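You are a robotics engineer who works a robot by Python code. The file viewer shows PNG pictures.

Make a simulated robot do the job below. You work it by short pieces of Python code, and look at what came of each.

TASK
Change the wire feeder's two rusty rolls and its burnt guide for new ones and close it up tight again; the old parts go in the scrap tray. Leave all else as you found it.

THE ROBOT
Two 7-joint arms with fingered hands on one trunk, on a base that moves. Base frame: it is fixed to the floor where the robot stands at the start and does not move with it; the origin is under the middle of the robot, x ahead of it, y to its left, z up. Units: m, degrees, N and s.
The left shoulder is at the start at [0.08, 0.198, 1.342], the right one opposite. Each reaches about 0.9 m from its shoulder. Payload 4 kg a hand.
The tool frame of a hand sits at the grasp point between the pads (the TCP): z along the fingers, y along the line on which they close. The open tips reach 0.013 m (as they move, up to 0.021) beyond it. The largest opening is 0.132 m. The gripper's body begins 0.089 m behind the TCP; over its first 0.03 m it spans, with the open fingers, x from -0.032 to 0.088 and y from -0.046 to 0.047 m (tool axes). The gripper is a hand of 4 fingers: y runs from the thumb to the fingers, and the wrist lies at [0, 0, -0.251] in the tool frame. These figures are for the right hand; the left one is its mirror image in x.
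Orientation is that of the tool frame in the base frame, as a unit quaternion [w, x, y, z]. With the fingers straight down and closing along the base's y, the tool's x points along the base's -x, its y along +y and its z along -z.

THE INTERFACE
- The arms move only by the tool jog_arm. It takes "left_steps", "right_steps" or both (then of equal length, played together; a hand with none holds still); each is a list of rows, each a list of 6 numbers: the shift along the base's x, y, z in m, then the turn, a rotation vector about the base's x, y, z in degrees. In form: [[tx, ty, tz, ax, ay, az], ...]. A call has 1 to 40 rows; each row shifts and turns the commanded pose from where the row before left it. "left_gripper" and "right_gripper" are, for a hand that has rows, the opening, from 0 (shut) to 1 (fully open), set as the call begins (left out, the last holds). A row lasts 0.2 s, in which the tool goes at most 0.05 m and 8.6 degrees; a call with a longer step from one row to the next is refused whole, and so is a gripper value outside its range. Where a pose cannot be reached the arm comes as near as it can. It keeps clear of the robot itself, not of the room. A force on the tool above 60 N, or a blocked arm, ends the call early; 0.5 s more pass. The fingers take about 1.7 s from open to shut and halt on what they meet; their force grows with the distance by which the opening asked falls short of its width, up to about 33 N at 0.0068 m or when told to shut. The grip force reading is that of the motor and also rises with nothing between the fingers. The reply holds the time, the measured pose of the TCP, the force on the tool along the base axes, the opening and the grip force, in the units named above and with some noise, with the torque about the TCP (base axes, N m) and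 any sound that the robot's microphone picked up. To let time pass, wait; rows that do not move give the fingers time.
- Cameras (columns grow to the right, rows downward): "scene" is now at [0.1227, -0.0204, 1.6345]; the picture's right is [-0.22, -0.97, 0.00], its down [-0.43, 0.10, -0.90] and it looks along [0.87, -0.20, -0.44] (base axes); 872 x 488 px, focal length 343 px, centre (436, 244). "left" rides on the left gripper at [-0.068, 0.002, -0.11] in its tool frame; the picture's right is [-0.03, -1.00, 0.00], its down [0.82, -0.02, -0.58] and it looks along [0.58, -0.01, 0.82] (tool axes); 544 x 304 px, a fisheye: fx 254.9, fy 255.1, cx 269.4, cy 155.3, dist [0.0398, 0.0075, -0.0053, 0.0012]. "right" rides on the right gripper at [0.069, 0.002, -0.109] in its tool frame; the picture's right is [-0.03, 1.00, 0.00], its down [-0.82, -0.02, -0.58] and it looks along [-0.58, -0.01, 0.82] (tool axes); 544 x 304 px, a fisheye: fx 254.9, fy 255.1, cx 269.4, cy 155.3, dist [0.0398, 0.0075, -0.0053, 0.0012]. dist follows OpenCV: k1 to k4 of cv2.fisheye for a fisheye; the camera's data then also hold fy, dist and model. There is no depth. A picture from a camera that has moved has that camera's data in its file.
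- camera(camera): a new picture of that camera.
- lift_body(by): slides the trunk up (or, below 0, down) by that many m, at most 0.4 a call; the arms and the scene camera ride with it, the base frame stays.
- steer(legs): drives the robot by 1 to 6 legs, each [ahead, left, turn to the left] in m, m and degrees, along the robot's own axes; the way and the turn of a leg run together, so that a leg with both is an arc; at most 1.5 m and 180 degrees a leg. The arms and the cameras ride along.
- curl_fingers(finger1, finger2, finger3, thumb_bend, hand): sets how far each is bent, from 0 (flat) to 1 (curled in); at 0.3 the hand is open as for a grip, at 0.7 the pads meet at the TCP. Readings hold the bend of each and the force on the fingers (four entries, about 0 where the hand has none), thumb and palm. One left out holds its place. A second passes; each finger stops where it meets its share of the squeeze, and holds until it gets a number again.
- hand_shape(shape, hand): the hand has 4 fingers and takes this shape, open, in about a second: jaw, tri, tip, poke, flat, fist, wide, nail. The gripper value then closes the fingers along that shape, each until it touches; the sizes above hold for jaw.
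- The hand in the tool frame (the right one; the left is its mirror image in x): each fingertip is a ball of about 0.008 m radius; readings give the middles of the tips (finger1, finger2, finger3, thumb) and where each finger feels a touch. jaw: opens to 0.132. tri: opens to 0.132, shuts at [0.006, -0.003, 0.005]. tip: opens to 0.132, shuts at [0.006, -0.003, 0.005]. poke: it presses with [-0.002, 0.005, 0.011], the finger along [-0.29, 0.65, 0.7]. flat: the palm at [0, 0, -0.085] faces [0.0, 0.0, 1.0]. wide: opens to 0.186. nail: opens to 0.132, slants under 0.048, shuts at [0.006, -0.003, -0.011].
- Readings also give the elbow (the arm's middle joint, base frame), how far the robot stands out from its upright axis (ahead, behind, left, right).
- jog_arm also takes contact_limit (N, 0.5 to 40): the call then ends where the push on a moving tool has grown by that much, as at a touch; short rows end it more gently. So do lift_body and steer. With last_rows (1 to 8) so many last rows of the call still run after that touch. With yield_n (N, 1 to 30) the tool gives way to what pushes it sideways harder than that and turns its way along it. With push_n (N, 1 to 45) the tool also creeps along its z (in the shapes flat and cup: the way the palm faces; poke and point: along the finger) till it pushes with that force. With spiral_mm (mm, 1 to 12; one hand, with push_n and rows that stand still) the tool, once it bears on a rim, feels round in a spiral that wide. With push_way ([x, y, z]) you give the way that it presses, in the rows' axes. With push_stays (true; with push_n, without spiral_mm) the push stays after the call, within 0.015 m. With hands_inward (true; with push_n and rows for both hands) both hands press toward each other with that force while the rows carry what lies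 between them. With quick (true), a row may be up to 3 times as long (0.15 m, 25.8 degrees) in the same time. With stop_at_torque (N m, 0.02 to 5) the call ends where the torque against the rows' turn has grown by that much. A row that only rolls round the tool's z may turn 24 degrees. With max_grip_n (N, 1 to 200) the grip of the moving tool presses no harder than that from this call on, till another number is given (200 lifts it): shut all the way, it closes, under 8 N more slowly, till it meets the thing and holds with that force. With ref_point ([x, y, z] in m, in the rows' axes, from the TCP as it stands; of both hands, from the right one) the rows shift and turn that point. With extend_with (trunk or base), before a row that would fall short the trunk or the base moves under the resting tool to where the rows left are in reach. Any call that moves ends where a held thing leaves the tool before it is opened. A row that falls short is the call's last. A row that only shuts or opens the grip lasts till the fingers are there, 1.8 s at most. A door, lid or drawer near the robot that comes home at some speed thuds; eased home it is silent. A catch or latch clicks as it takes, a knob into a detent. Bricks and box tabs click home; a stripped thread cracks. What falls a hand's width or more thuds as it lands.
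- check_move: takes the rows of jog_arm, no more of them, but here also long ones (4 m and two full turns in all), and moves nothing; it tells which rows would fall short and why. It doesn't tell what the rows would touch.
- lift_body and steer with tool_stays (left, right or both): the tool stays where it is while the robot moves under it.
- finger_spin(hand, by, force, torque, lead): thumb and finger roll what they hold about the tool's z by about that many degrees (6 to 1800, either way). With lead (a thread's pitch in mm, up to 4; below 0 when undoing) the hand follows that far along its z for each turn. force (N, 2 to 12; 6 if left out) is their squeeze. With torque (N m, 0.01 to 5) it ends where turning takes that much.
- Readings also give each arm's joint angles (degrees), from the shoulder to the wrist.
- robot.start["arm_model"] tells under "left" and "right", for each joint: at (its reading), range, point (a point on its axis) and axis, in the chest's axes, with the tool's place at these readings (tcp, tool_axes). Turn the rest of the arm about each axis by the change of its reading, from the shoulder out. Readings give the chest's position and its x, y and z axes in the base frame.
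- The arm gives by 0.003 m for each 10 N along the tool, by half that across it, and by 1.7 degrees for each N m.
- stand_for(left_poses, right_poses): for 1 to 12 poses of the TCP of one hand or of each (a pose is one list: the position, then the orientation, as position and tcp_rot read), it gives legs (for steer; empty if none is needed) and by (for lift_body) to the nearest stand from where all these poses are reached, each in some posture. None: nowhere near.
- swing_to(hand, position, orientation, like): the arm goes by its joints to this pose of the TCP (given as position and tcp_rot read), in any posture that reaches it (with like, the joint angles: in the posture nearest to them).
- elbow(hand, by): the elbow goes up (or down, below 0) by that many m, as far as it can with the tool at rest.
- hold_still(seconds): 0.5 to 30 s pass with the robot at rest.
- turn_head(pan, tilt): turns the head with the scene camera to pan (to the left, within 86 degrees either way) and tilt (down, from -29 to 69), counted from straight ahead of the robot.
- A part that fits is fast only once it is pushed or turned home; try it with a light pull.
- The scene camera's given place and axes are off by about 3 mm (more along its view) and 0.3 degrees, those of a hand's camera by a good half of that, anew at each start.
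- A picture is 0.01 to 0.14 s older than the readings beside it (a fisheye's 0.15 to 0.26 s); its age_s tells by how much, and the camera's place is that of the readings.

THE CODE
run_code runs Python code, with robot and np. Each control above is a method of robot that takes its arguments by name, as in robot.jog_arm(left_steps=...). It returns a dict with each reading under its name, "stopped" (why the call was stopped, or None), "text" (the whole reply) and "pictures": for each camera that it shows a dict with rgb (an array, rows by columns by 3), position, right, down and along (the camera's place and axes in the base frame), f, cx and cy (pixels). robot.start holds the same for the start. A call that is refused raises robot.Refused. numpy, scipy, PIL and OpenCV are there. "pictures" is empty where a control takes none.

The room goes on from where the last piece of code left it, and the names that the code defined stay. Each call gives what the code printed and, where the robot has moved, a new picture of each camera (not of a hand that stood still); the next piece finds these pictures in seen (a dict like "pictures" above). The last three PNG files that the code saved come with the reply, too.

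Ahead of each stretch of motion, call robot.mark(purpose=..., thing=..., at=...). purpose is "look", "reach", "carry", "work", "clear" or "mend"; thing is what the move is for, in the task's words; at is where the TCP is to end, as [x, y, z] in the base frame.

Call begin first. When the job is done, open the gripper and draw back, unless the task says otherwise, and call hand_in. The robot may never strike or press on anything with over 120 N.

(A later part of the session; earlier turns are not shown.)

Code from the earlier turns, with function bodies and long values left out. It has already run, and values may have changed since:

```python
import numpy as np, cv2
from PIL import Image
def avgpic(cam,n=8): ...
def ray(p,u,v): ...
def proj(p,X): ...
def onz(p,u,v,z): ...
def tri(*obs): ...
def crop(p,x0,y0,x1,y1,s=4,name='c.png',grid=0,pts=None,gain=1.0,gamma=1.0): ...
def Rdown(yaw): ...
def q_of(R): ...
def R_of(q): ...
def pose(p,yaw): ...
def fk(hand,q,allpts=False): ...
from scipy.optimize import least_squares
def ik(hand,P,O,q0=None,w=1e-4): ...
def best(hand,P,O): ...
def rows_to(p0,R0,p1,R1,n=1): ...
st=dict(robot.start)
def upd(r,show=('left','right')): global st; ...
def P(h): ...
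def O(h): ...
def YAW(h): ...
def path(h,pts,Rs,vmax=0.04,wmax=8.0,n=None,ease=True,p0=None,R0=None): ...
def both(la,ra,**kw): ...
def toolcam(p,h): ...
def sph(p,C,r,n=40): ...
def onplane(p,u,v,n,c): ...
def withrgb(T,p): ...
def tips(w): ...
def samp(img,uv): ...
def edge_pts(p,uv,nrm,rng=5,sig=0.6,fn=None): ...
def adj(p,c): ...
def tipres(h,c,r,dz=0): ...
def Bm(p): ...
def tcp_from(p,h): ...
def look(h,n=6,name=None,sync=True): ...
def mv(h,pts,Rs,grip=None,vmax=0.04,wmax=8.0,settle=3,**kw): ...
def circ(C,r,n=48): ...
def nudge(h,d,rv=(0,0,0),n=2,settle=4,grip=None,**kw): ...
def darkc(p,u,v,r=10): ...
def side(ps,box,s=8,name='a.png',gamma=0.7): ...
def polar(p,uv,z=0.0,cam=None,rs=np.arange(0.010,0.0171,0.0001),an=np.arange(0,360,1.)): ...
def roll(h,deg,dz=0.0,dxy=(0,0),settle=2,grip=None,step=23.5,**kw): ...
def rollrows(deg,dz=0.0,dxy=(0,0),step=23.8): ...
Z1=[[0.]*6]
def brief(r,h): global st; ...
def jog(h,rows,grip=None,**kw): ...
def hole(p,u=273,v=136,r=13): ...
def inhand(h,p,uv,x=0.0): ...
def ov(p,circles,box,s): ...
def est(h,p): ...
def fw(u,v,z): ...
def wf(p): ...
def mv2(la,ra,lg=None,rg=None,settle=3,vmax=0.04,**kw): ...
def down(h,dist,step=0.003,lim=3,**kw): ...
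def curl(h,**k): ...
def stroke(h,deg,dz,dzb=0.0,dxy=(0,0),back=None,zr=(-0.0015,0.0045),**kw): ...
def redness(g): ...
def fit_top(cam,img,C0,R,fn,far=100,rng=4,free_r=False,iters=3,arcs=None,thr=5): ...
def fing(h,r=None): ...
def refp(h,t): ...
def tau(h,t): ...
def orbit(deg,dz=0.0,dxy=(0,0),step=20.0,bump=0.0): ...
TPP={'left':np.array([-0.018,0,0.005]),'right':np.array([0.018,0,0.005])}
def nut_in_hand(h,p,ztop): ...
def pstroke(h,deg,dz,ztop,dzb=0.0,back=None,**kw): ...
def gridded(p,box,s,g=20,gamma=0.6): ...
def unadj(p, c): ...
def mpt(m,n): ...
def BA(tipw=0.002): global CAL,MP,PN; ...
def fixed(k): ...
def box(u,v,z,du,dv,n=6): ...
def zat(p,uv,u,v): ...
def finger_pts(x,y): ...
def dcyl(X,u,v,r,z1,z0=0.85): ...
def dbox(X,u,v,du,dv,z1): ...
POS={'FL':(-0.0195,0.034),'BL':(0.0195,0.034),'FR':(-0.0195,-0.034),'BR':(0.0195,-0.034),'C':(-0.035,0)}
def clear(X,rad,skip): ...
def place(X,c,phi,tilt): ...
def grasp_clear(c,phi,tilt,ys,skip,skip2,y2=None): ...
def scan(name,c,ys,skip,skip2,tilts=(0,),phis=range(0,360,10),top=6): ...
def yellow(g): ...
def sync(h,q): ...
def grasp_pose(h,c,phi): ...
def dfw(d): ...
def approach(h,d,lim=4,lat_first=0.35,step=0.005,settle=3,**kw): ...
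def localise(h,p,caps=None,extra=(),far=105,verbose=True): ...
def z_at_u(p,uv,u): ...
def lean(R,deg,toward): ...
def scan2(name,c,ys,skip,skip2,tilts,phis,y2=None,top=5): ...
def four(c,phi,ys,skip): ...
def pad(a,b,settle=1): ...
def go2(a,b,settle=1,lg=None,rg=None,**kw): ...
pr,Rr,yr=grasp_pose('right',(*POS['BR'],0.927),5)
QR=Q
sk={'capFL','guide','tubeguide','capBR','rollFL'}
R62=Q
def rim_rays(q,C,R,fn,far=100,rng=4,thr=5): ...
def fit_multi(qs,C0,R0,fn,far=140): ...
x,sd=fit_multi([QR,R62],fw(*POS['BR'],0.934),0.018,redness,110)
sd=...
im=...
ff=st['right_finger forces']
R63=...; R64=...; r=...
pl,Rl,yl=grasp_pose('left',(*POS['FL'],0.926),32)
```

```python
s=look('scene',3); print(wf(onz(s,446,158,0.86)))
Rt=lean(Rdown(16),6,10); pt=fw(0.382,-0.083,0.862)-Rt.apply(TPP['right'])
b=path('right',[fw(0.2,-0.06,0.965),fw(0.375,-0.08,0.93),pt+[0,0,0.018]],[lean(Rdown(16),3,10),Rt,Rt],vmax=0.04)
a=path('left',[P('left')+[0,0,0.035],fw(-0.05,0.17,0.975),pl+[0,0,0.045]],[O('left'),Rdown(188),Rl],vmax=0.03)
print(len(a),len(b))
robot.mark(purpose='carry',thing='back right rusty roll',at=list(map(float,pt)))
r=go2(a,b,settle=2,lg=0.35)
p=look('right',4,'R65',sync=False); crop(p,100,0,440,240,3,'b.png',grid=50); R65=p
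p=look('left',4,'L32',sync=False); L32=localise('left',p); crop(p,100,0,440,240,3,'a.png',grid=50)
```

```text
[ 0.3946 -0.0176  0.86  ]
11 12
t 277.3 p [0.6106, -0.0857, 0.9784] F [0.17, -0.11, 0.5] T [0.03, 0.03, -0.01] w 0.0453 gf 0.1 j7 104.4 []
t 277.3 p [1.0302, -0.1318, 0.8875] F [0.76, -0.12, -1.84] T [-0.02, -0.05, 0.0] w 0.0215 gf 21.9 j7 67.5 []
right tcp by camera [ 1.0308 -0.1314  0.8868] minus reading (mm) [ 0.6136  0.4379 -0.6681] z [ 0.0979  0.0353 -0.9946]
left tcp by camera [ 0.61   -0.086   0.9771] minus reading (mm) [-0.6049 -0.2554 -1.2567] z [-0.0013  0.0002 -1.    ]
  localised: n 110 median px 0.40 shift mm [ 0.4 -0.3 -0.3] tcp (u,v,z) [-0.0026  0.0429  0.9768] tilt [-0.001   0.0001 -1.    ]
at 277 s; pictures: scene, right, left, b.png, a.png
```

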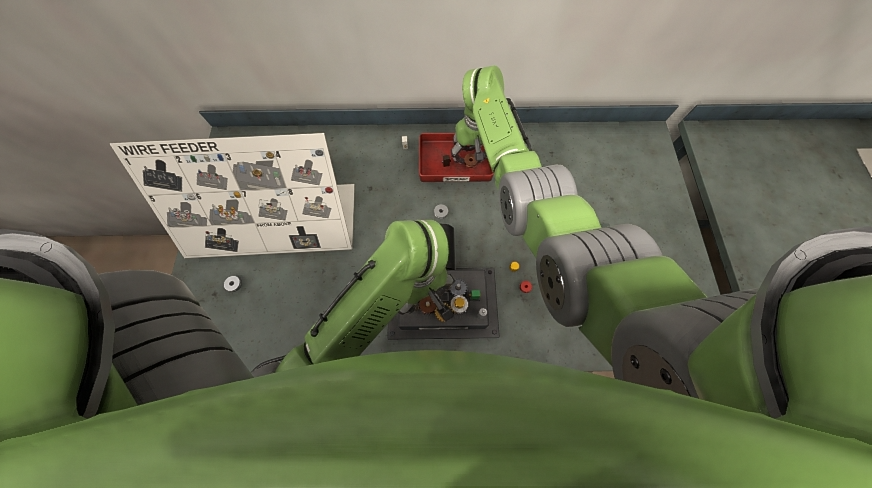

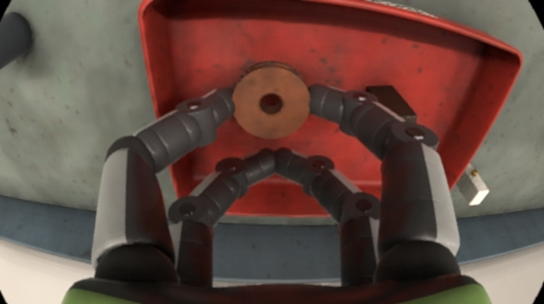

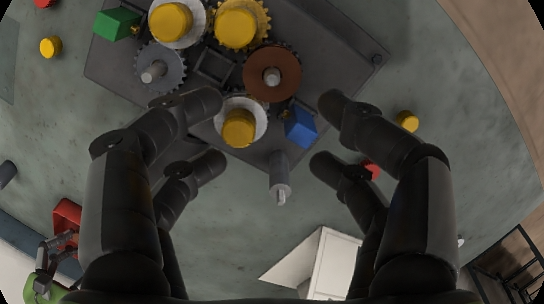

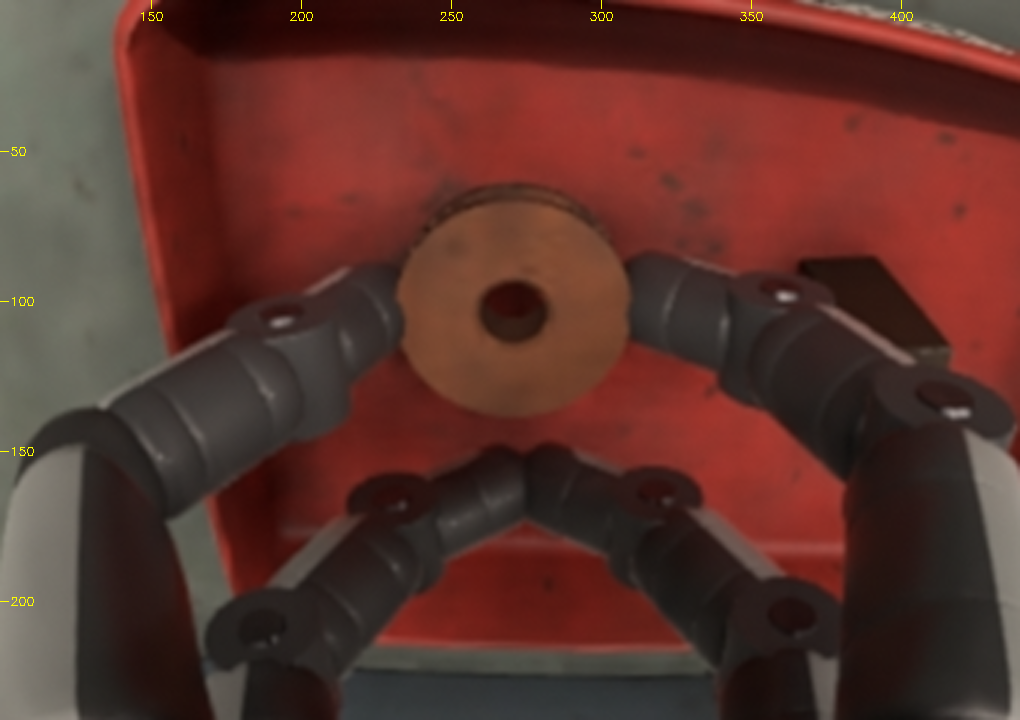

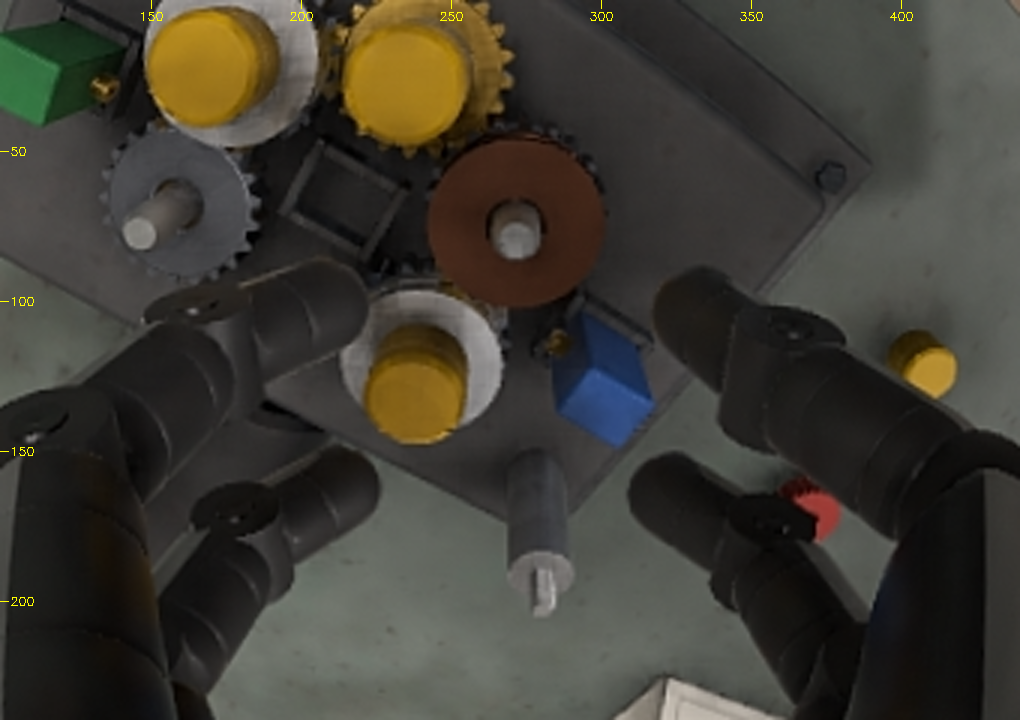

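```python
r=jog('right',[[0,0,-0.005,0,0,0]]*2+[[0,0,-0.003,0,0,0]]*5,contact_limit=2.5); fing('right',r)
print(wf(P('right')))
```

```text
t 279.0 p [1.028, -0.1317, 0.8706] F [-0.5, 0.1, 0.9] T [-0.04, 0.04, 0.0] w 0.0215 gf 22.6 j7 69.2 ["stopped in row 6 (right hand): the force on the tool changed by as much as was asked; the commanded pose now lies on the row's line, as far along as the tool got"]
    [[0.0181, 0.0219, 0.0049], [-0.0178, 0.0052, 0.0042], [-0.0182, -0.004, 0.0036], [0.0177, -0.0239, 0.0054]] [21.6, 0.1, 0.0, 0.0, 21.4, 0.1] ['right_touch: [[0.0185, 0.0182, 0.0054], -, -, [0.0189, -0.0192, 0.0048]]']
[ 0.3988 -0.081   0.8706]
at 279 s; pictures: scene, right
```

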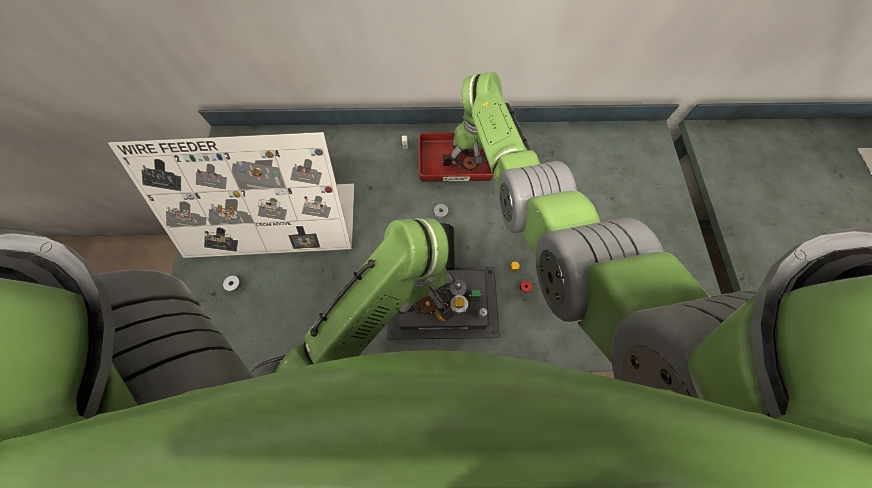

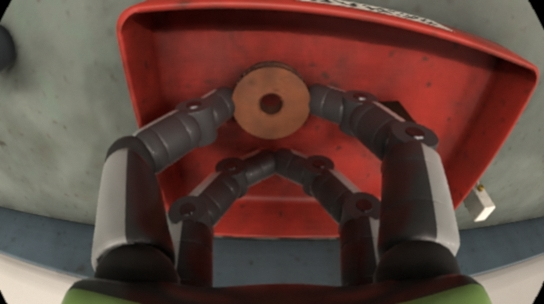

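```python
pa,Ra,ya=grasp_pose('right',(0.2408,0.0007,0.8585),5); print(wf(pa))
robot.mark(purpose='clear',thing='back right rusty roll',at=list(map(float,P('right')+[0,0,0.05])))
r=jog('right',Z1*5,grip=0.38); fing('right',r)
robot.mark(purpose='reach',thing='new roll',at=list(map(float,pa)))
b=path('right',[P('right')+[-0.002,0,0.035],fw(0.34,-0.05,0.925),pa+[0,0,0.04]],[O('right'),lean(Ra,3,10),Ra],vmax=0.03)
r=go2(Z1*len(b),b,settle=2)
p=look('right',4,'R66',sync=False); crop(p,150,0,390,240,4,'b.png',grid=50); R66=p
```

```text
[0.2587 0.0023 0.8635]
t 282.7 p [1.0287, -0.1328, 0.8716] F [0.08, -0.04, 0.93] T [0.02, -0.01, -0.02] w 0.0496 gf 0.0 j7 69.0 []
    [[0.0178, 0.0331, 0.0055], [-0.0179, 0.0331, 0.0044], [-0.018, -0.0323, 0.005], [0.0198, -0.0332, 0.0052]] [0.1, 0.0, 0.1, 0.1, 0.0, 0.0] []
t 285.2 p [0.6106, -0.0859, 0.9789] F [-0.23, 0.21, -0.31] T [0.02, -0.02, 0.0] w 0.0453 gf 0.1 j7 104.1 []
t 285.2 p [0.8713, -0.0735, 0.9035] F [-0.01, 0.09, -0.27] T [0.0, 0.02, -0.02] w 0.0502 gf 0.1 j7 66.3 []
right tcp by camera [ 0.8724 -0.0739  0.9029] minus reading (mm) [ 1.0751 -0.4378 -0.6094] z [ 0.0026  0.0014 -1.    ]
at 285 s; pictures: scene, right, b.png
```

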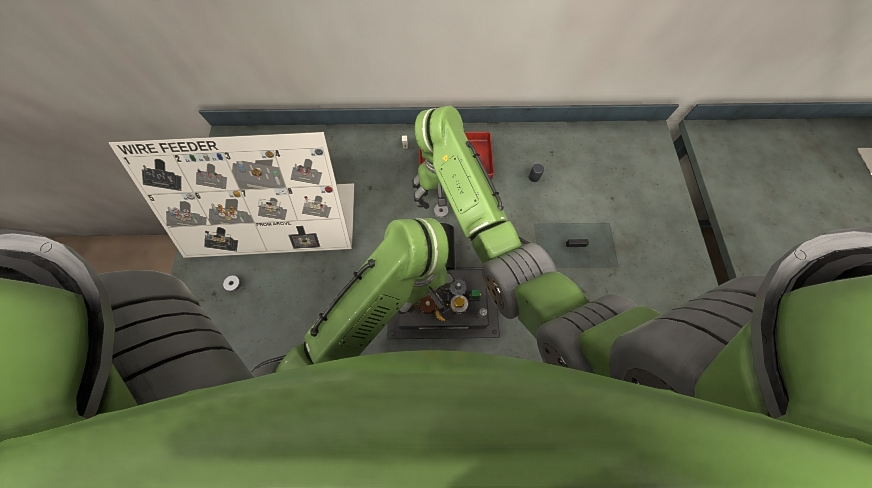

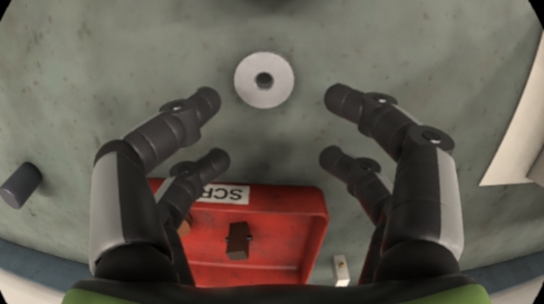

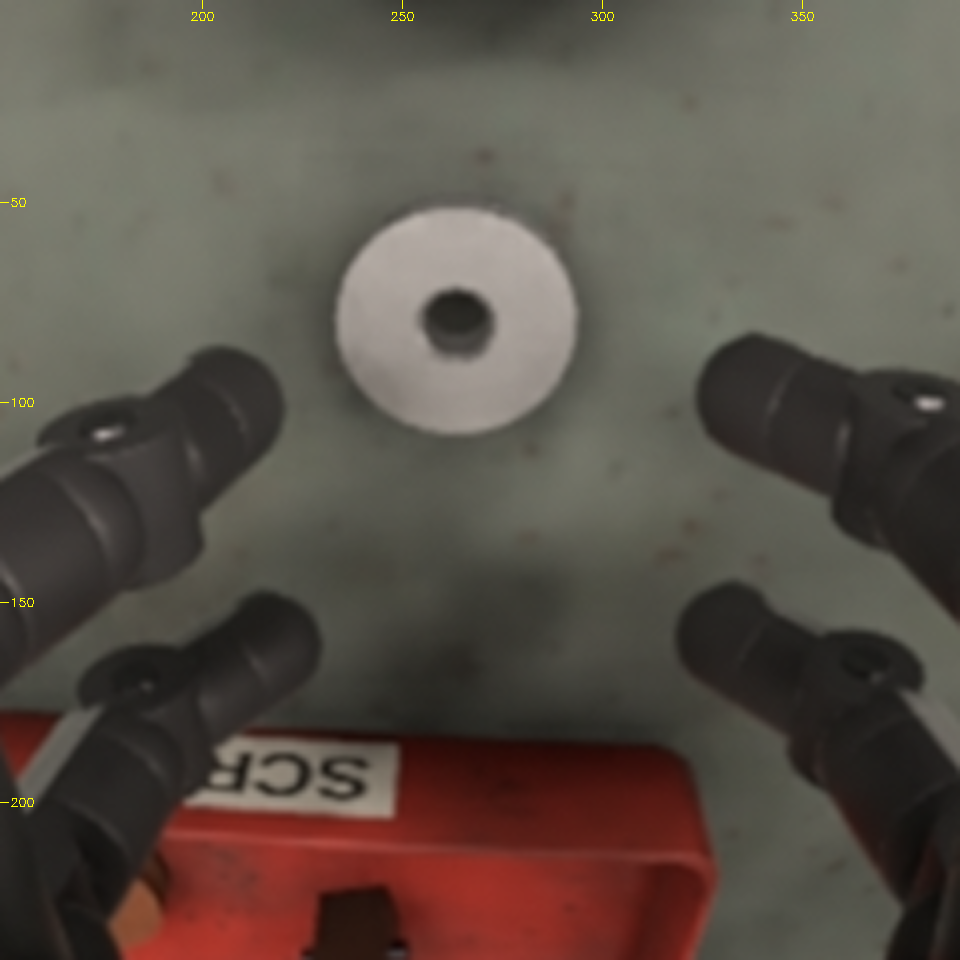

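```python
bright=lambda g: g.sum(-1)/3
p=R66
C,R_,sd,n=fit_top(p,p['rgb'],onz(p,263.5,79.5,0.862),0.0188,bright,far=178,free_r=True); print(wf(C),R_,sd,n)
C2,R2,sd,n=fit_top(p,p['rgb'],C,0.0188,bright,far=178); print(wf(C2),R2,sd,n)
est('right',p)
Ca=C.copy()
tgt=np.r_[Ca[:2],0.857]-Ra.apply(TPP['right']); d=tgt-p['tcp']; print(d)
r=approach('right',d,lim=2.5,settle=0); fing('right',r)
p=look('right',4,'R67',sync=False); crop(p,150,0,390,240,4,'b.png',grid=50); R67=p
```

```text
[ 0.2413 -0.0008  0.862 ] 0.018525795516743607 0.13237126569131447 179
[ 0.2421 -0.0008  0.8598] 0.0188 0.13482673083127167 179
[ 0.0031 -0.004  -0.0409]
t 287.8 p [0.8753, -0.0792, 0.8646] F [0.5, 0.6, 0.8] T [-0.03, -0.02, 0.01] w 0.0503 gf 0.1 j7 70.8 ["stopped in row 9 (right hand): the force on the tool changed by as much as was asked; the commanded pose now lies on the row's line, as far along as the tool got"]
    [[0.0178, 0.0331, 0.0055], [-0.0179, 0.0331, 0.0044], [-0.018, -0.0323, 0.005], [0.0198, -0.0332, 0.0052]] [0.5, 0.0, 0.6, 0.0, 0.0, 0.0] ['right_touch: [[0.0204, 0.0331, 0.0151], -, [-0.0171, -0.0335, 0.0148], -]']
right tcp by camera [ 0.8777 -0.0771  0.8652] minus reading (mm) [2.3513 2.1445 0.5889] z [ 0.0024  0.0021 -1.    ]
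at 288 s; pictures: scene, right, b.png
```

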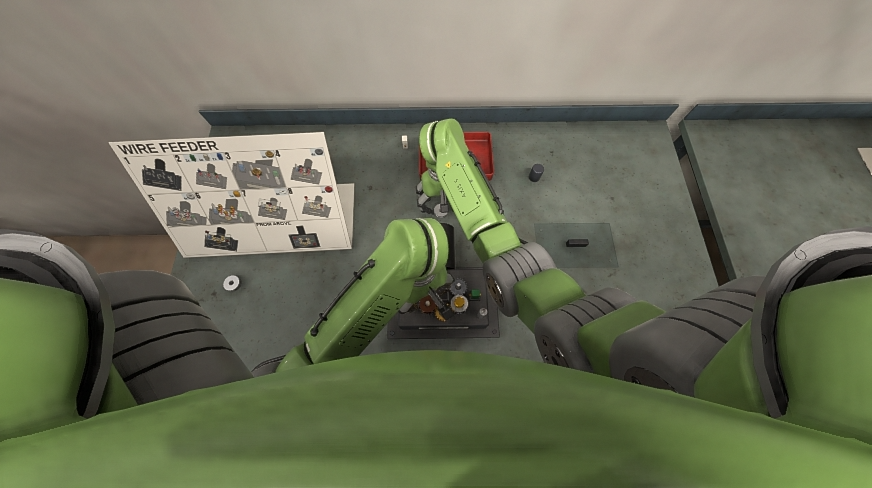

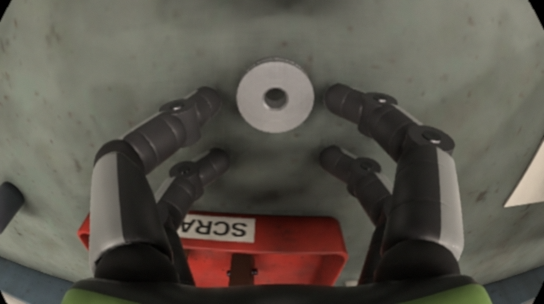

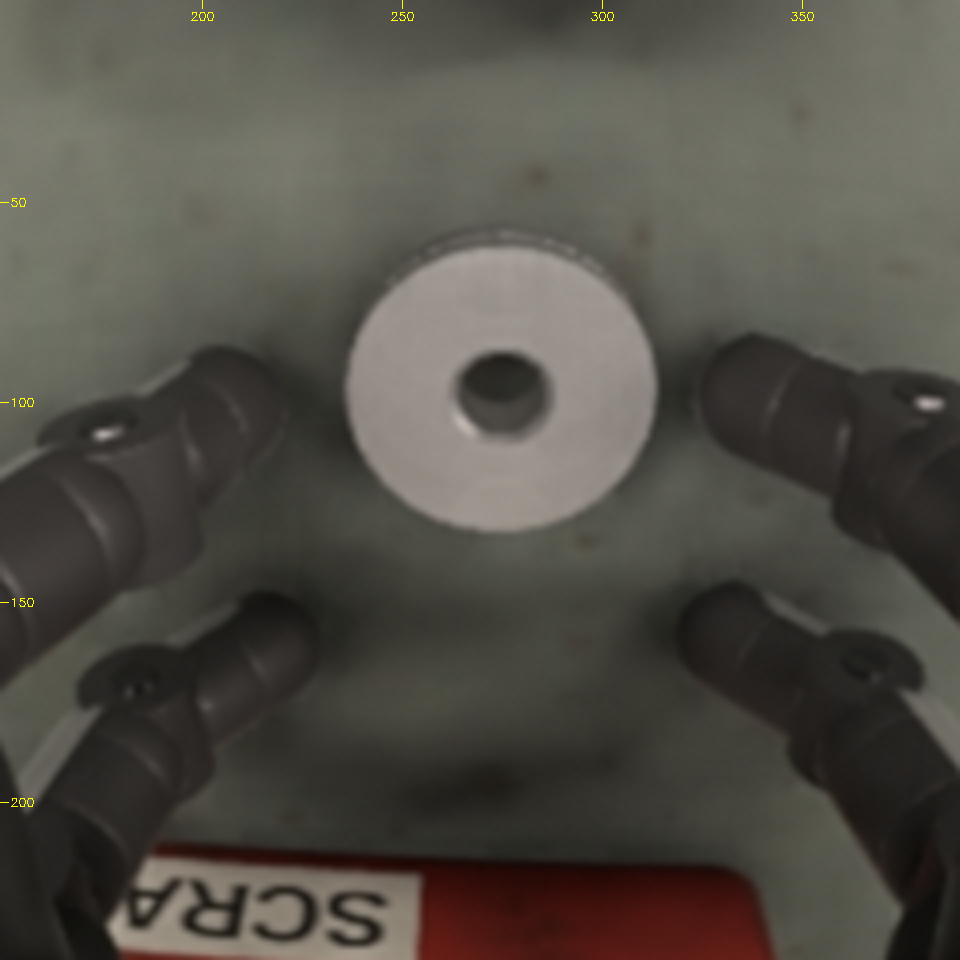

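```python
def totool(p,X): return p['R'].inv().apply(np.array(X)-p['tcp'])
p=R67
C,R_,sd,n=fit_top(p,p['rgb'],onz(p,275,97,0.862),0.0185,bright,far=178); print(totool(p,C),R_,sd,n)
C,R_,sd,n=fit_top(p,p['rgb'],onz(p,275,97,0.862),0.0185,bright,far=178,free_r=True); print(totool(p,C),R_,sd,n)
C,R_,sd,n=fit_top(p,p['rgb'],onz(p,275,97,0.862),0.019,bright,far=178); print(totool(p,C),R_,sd,n)
for q in (R63,R64,R65):
    z=q['tcp'][2]
    C,R_,sd,n=fit_top(q,q['rgb'],onz(q,271,101,z),0.0185,lambda g:g[...,0]-g[...,2],far=178); print('old',totool(q,C),R_,sd,n)
```

```text
[0.0198 0.0016 0.0026] 0.0185 0.11497092951035685 179
[0.0196 0.0016 0.0031] 0.018579101338944606 0.11520247194813235 179
[0.0185 0.0016 0.0057] 0.019 0.11742448242771412 179
old [ 0.0184 -0.0004 -0.001 ] 0.0185 0.2574552659159921 157
old [ 0.0198 -0.0004 -0.0026] 0.0185 0.5513662140460104 173
old [ 0.0183 -0.0004  0.0009] 0.0185 0.38918049005549354 90
at 288 s; pictures: none, as the robot has not moved
```

```python
d=R67['R'].apply([0.001,0.002,-0.0005])
r=jog('right',[list(map(float,np.r_[d,0,0,0]))]+Z1*9,grip=0.0); fing('right',r)
p=look('right',4,'R68',sync=False); crop(p,150,0,390,240,4,'b.png',grid=50); R68=p
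C,R_,sd,n=fit_top(p,p['rgb'],onz(p,272,99,0.862),0.0185,bright,far=178); print(totool(p,C),R_,sd,n)
```

```text
t 290.3 p [0.8746, -0.0768, 0.8641] F [0.1, 0.09, 0.18] T [-0.01, 0.0, 0.0] w 0.0218 gf 22.4 j7 71.0 []
    [[0.0182, 0.0217, 0.0036], [-0.0174, 0.005, 0.0038], [-0.0184, -0.0053, 0.0041], [0.0195, -0.0251, 0.0051]] [16.5, 0.0, 0.1, 0.1, 16.7, 0.0] ['right_touch: [[0.0191, 0.0172, 0.0039], -, -, [0.0177, -0.0187, 0.0043]]']
right tcp by camera [ 0.8747 -0.0766  0.8655] minus reading (mm) [0.1456 0.2199 1.436 ] z [ 0.0019  0.0012 -1.    ]
[ 0.0179 -0.0005  0.0032] 0.0185 0.33938334914105195 179
at 290 s; pictures: scene, right, b.png
```

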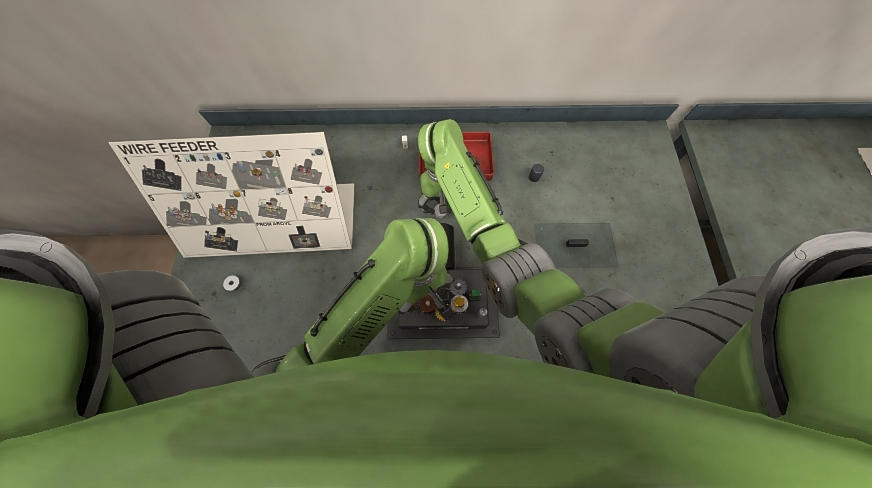

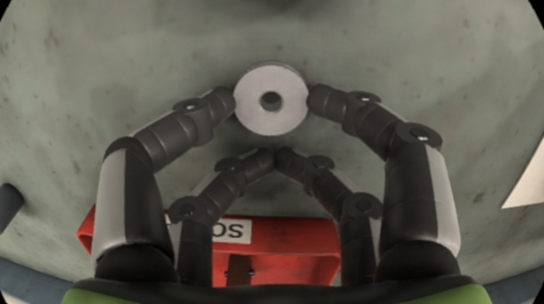

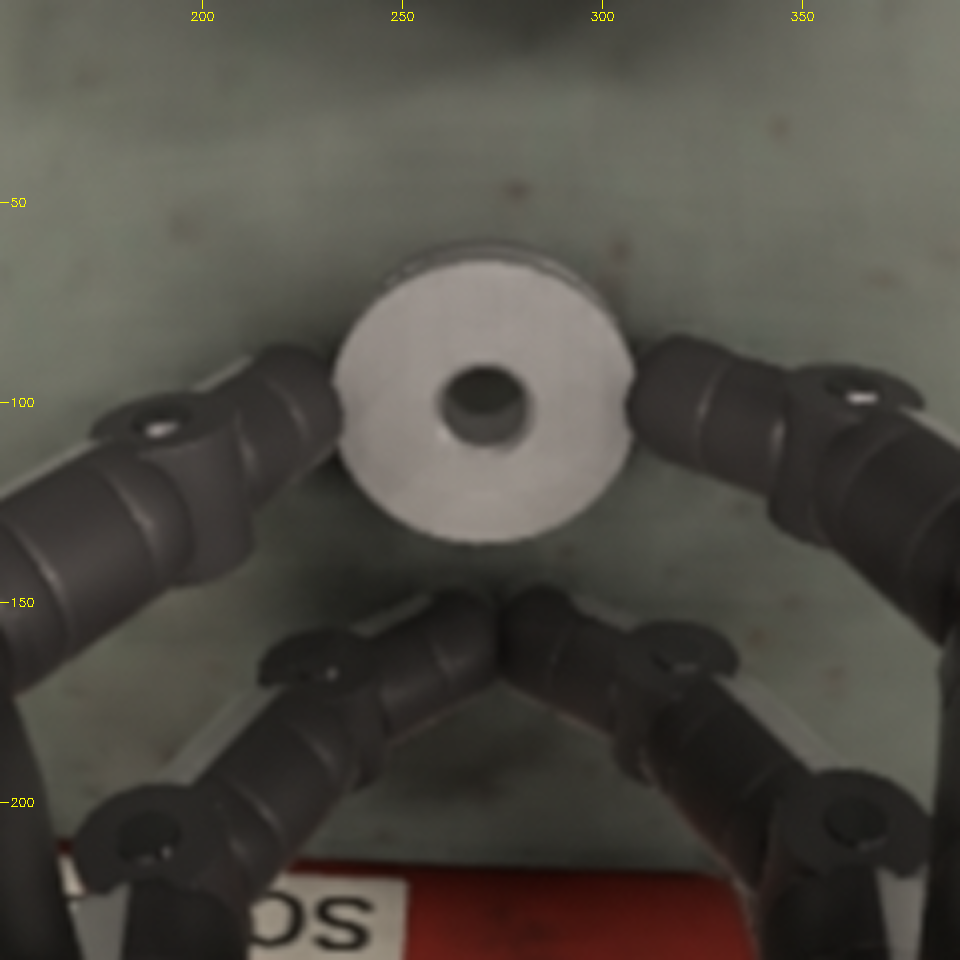

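```python
robot.mark(purpose='reach',thing='front left rusty roll',at=list(map(float,pl)))
print(st['left_bend'])
r=curl('left',finger2=0.3,finger3=0.3)
p=look('left',4,'L33',sync=False); L33=localise('left',p); crop(p,100,0,440,240,3,'a.png',grid=50)
C,R_,sd,n=fit_top(L33,L33['rgb'],fw(*POS['FL'],0.9306),0.0185,lambda g:g[...,0]-g[...,2],far=110,free_r=True); print(wf(C),R_,sd,n)
```

```text
[0.56, 0.56, 0.56, 0.56]
t 291.6 p [0.6104, -0.0858, 0.9789] F [-0.05, 0.13, 0.08] T [-0.01, 0.03, 0.01] w 0.0465 gf 0.1 j7 104.1 []
    [[-0.0181, 0.0308, 0.0066], [0.0178, 0.0592, 0.0066], [0.0178, -0.0627, 0.0076], [-0.019, -0.0314, 0.0044]] [0.56, 0.38, 0.37, 0.56] [0.1, 0.0, 0.1, 0.1, 0.0, 0.1] []
left tcp by camera [ 0.6107 -0.0859  0.9761] minus reading (mm) [ 0.2659 -0.1112 -2.8274] z [-0.0031 -0.0016 -1.    ]
  localised: n 116 median px 0.49 shift mm [-0.7  0.1  0.6] tcp (u,v,z) [-0.0029  0.0435  0.9767] tilt [-0.0031 -0.001  -1.    ]
[-0.0198  0.0339  0.9306] 0.01843159356503041 0.44117920485843065 91
at 292 s; pictures: scene, a.png
```

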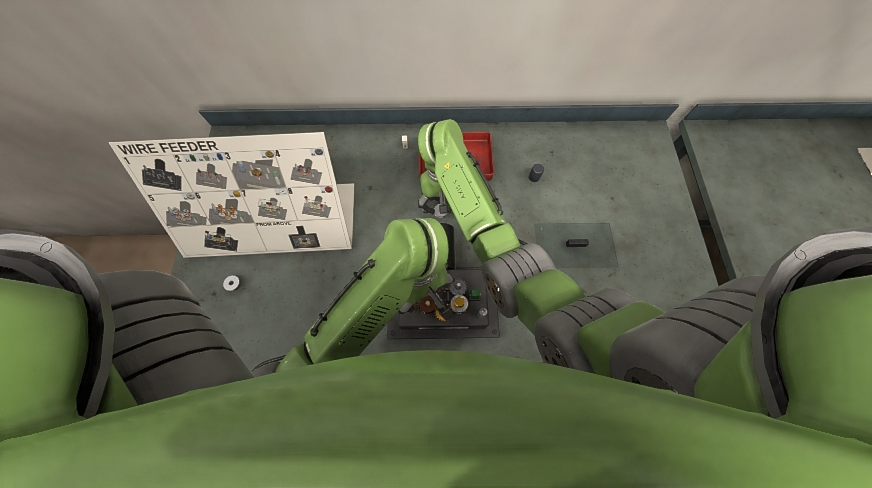

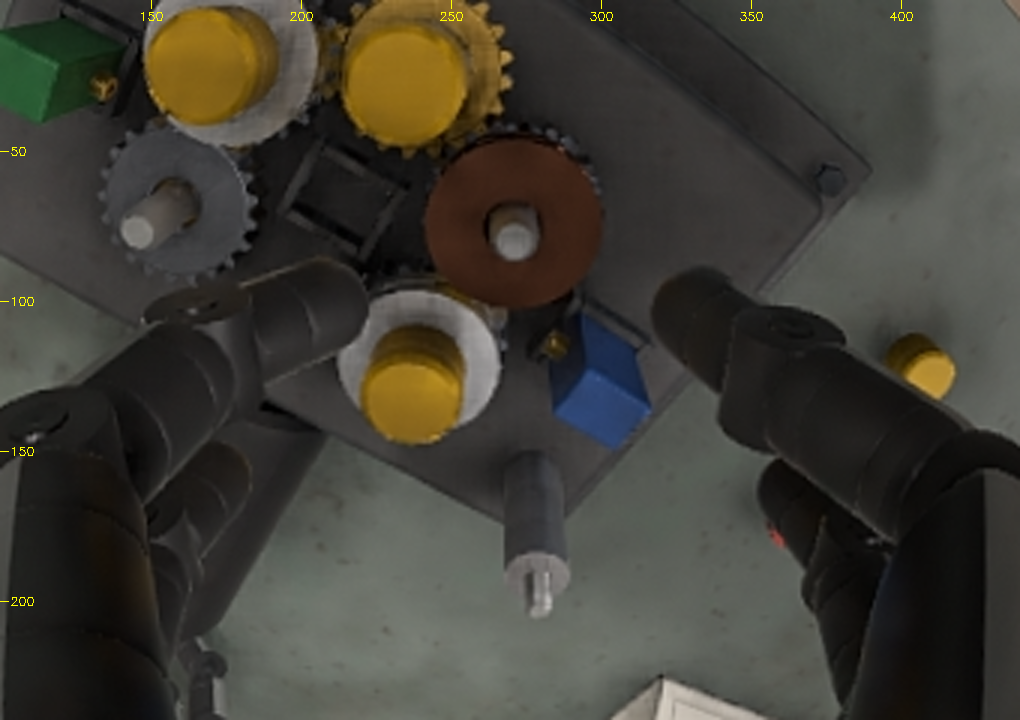

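```python
pl,Rl,yl=grasp_pose('left',(*POS['FL'],0.927),32)
d=pl-L33['tcp']; print(d)
r=approach('left',d,lim=3,settle=3); fing('left',r); print(st['left_bend'])
p=look('left',4,'L34',sync=False); L34=localise('left',p); crop(p,130,0,410,210,4,'a.png',grid=50)
C,R_,sd,n=fit_top(L34,L34['rgb'],fw(*POS['FL'],0.9306),0.0185,lambda g:g[...,0]-g[...,2],far=110); print(wf(C),totool(L34,C),sd,n)
```

```text
[-0.0013 -0.0002 -0.0447]
t 294.1 p [0.6089, -0.0865, 0.9324] F [0.55, -0.41, 1.38] T [-0.05, -0.03, 0.02] w 0.0468 gf 1.0 j7 114.5 []
    [[-0.0175, 0.0308, 0.0052], [0.0181, 0.074, 0.0049], [0.0183, -0.0745, 0.0047], [-0.019, -0.0314, 0.0044]] [1.6, 0.1, 0.0, 0.1, 0.0, 0.0] ['left_touch: [[-0.0138, 0.0309, 0.0156], -, -, -]']
[0.56, 0.3, 0.3, 0.56]
left tcp by camera [ 0.6085 -0.0865  0.9308] minus reading (mm) [-0.3885  0.009  -1.6422] z [-0.0021 -0.0029 -1.    ]
  localised: n 124 median px 0.53 shift mm [0.7 0.5 0.2] tcp (u,v,z) [-0.0037  0.0434  0.9309] tilt [-0.0009 -0.0012 -1.    ]
[-0.0197  0.0338  0.9305] [-0.0187 -0.0004  0.0004] 0.17424221207539164 95
at 294 s; pictures: scene, left, a.png
```

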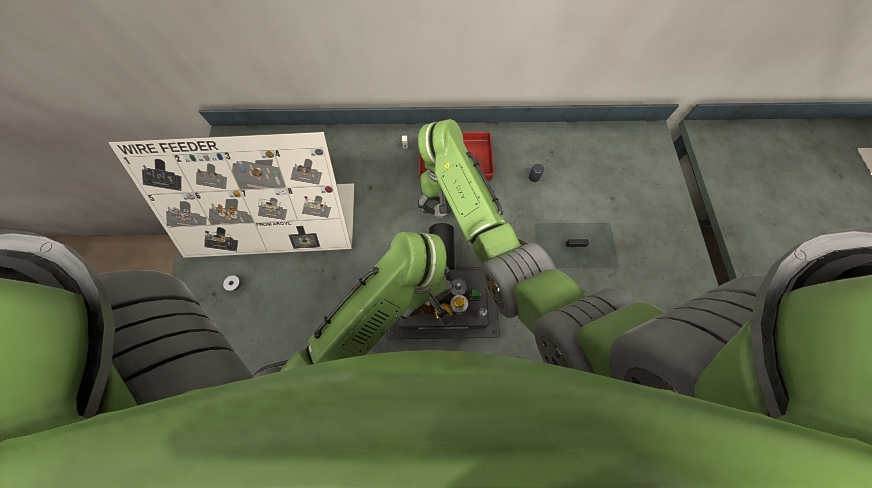

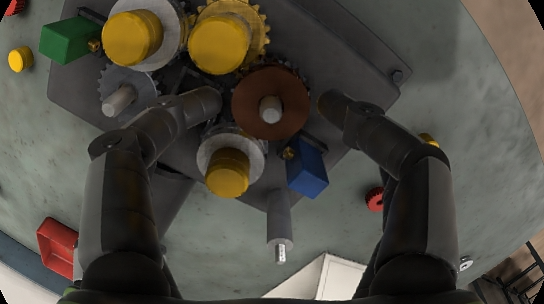

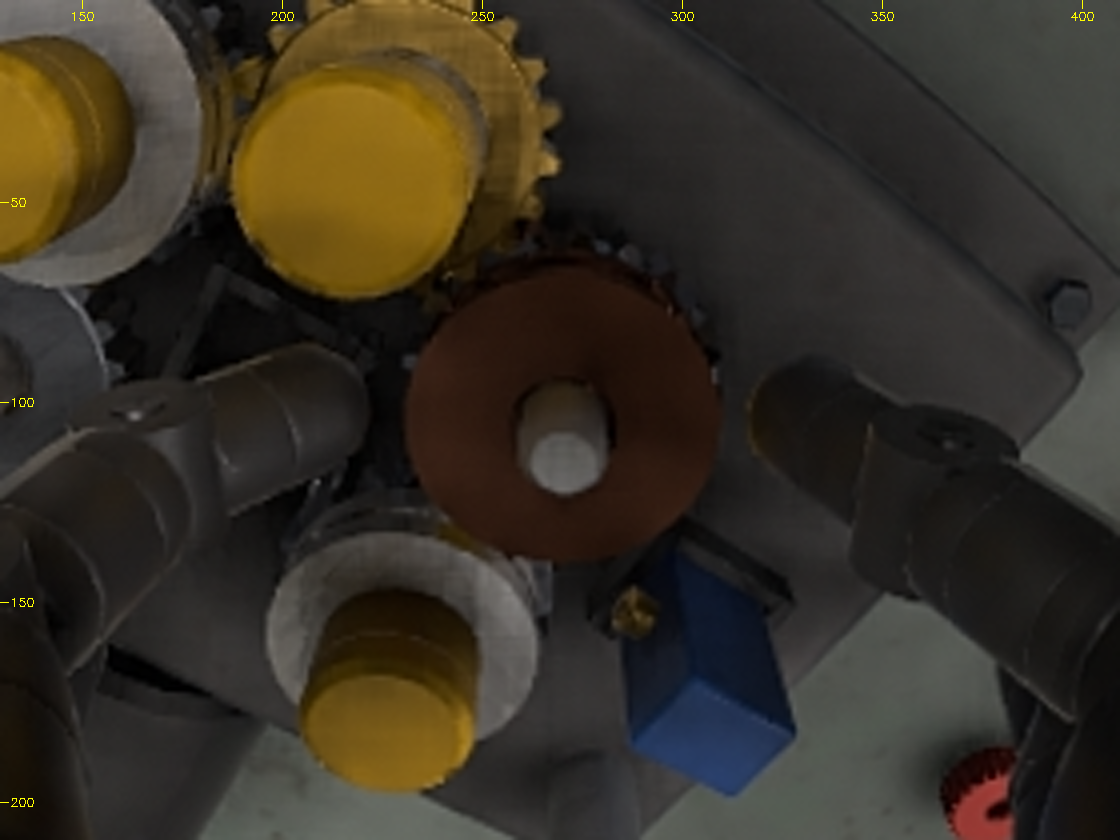

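```python
r=jog('left',[[0,0,0.0015,0,0,0]]+Z1); fing('left',r)
r=curl('left',finger1=0.61,thumb_bend=0.61)
p=look('left',4,'L35',sync=False); L35=localise('left',p); crop(p,130,0,410,210,4,'a.png',grid=50)
```

```text
t 294.9 p [0.6094, -0.086, 0.9344] F [1.1, -0.3, -0.2] T [-0.01, -0.06, -0.03] w 0.0468 gf 0.1 j7 114.3 []
    [[-0.0175, 0.0308, 0.0052], [0.0181, 0.074, 0.0049], [0.0183, -0.0745, 0.0047], [-0.019, -0.0314, 0.0044]] [0.0, 0.1, 0.0, 0.0, 0.0, 0.0] []
t 296.1 p [0.6083, -0.0848, 0.932] F [-1.03, 1.01, 0.16] T [-0.03, -0.02, -0.01] w 0.0327 gf 8.3 j7 114.2 []
    [[-0.0184, 0.0257, 0.0061], [0.0181, 0.074, 0.0049], [0.0183, -0.0745, 0.0047], [-0.0181, -0.0215, 0.0047]] [0.59, 0.3, 0.3, 0.6] [7.3, 0.0, 0.0, 0.1, 10.4, 0.0] ['left_touch: [[-0.0178, 0.0201, 0.0058], -, -, [-0.0197, -0.0172, 0.0037]]']
left tcp by camera [ 0.6088 -0.0855  0.9313] minus reading (mm) [ 0.4645 -0.6717 -0.7107] z [-0.0027 -0.0017 -1.    ]
  localised: n 124 median px 0.39 shift mm [-0.7  0.3  0.2] tcp (u,v,z) [-0.0047  0.0445  0.9315] tilt [-0.0021 -0.0004 -1.    ]
at 296 s; pictures: scene, left, a.png
```

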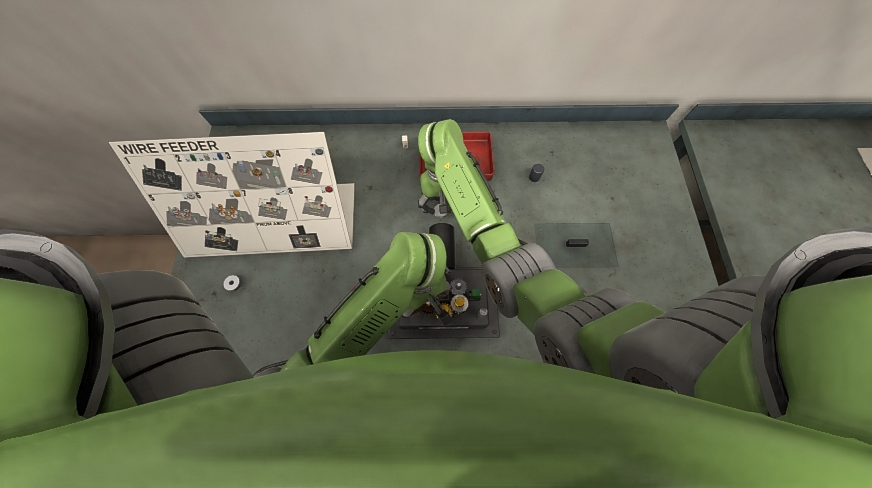

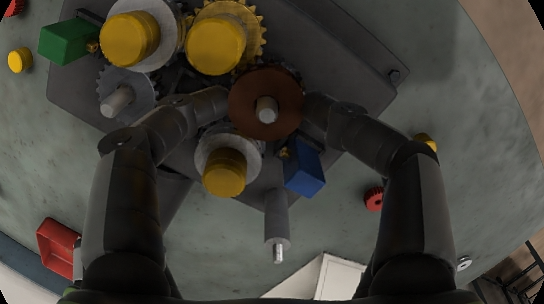

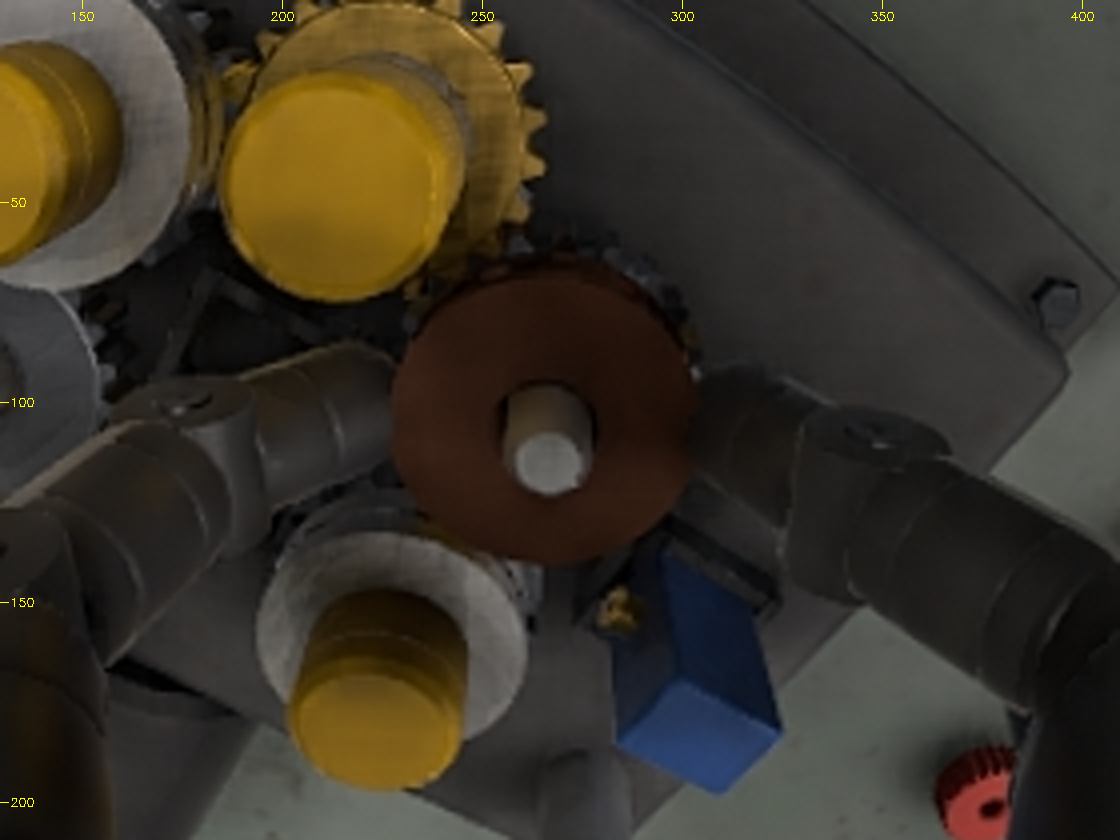

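```python
robot.mark(purpose='carry',thing='front left rusty roll',at=list(map(float,pl+[0,0,0.045])))
a=[[0,0,0.003,0,0,0]]*2+[[0,0,0.005,0,0,0]]*7+Z1
b=[[0,0,0.003,0,0,0]]*2+[[0,0,0.005,0,0,0]]*7+Z1
r=robot.jog_arm(left_steps=a,right_steps=b,contact_limit=8); brief(r,'left'); brief(r,'right'); fing('left',r); fing('right',r); print(st['left_bend'])
p=look('left',4,'L36',sync=False); L36=localise('left',p); crop(p,130,0,410,210,4,'a.png',grid=50)
p=look('right',4,'R69',sync=False); R69=p; crop(p,150,0,390,240,4,'b.png',grid=50)
C,R_,sd,n=fit_top(p,p['rgb'],onz(p,272,99,p['tcp'][2]-0.003),0.0185,bright,far=178); print(totool(p,C),R_,sd,n)
```

```text
t 298.9 p [0.6098, -0.0849, 0.9761] F [1.0, 0.2, -0.8] T [0.01, -0.03, 0.02] w 0.0327 gf 8.2 j7 104.2 []
t 298.9 p [0.8735, -0.0778, 0.9068] F [-1.0, 0.1, -0.7] T [0.03, -0.01, 0.04] w 0.0218 gf 22.4 j7 65.3 []
    [[-0.018, 0.0274, 0.0057], [0.0181, 0.074, 0.0049], [0.0183, -0.0745, 0.0047], [-0.0193, -0.0197, 0.0034]] [8.5, 0.0, 0.0, 0.1, 8.4, 0.0] ['left_touch: [[-0.0178, 0.022, 0.005], -, -, [-0.019, -0.0157, 0.0033]]']
    [[0.0178, 0.0225, 0.003], [-0.0174, 0.005, 0.0038], [-0.0184, -0.0053, 0.0041], [0.0195, -0.0251, 0.0051]] [19.6, 0.0, 0.0, 0.0, 19.7, 0.1] ['right_touch: [[0.0197, 0.0175, 0.0042], -, -, [0.0181, -0.0198, 0.0047]]']
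[0.58, 0.3, 0.3, 0.6]
left tcp by camera [ 0.6091 -0.0868  0.9744] minus reading (mm) [-0.7116 -1.896  -1.6545] z [-0.0026 -0.0026 -1.    ]
  localised: n 100 median px 0.33 shift mm [ 0.7  1.3 -0.4] tcp (u,v,z) [-0.0031  0.0437  0.974 ] tilt [-0.0022 -0.0014 -1.    ]
right tcp by camera [ 0.8757 -0.0782  0.9064] minus reading (mm) [ 2.2348 -0.3548 -0.4211] z [ 0.0023  0.0021 -1.    ]
[ 0.0178 -0.0003  0.0033] 0.0185 0.28630564316707313 160
at 299 s; pictures: scene, right, left, a.png, b.png
```

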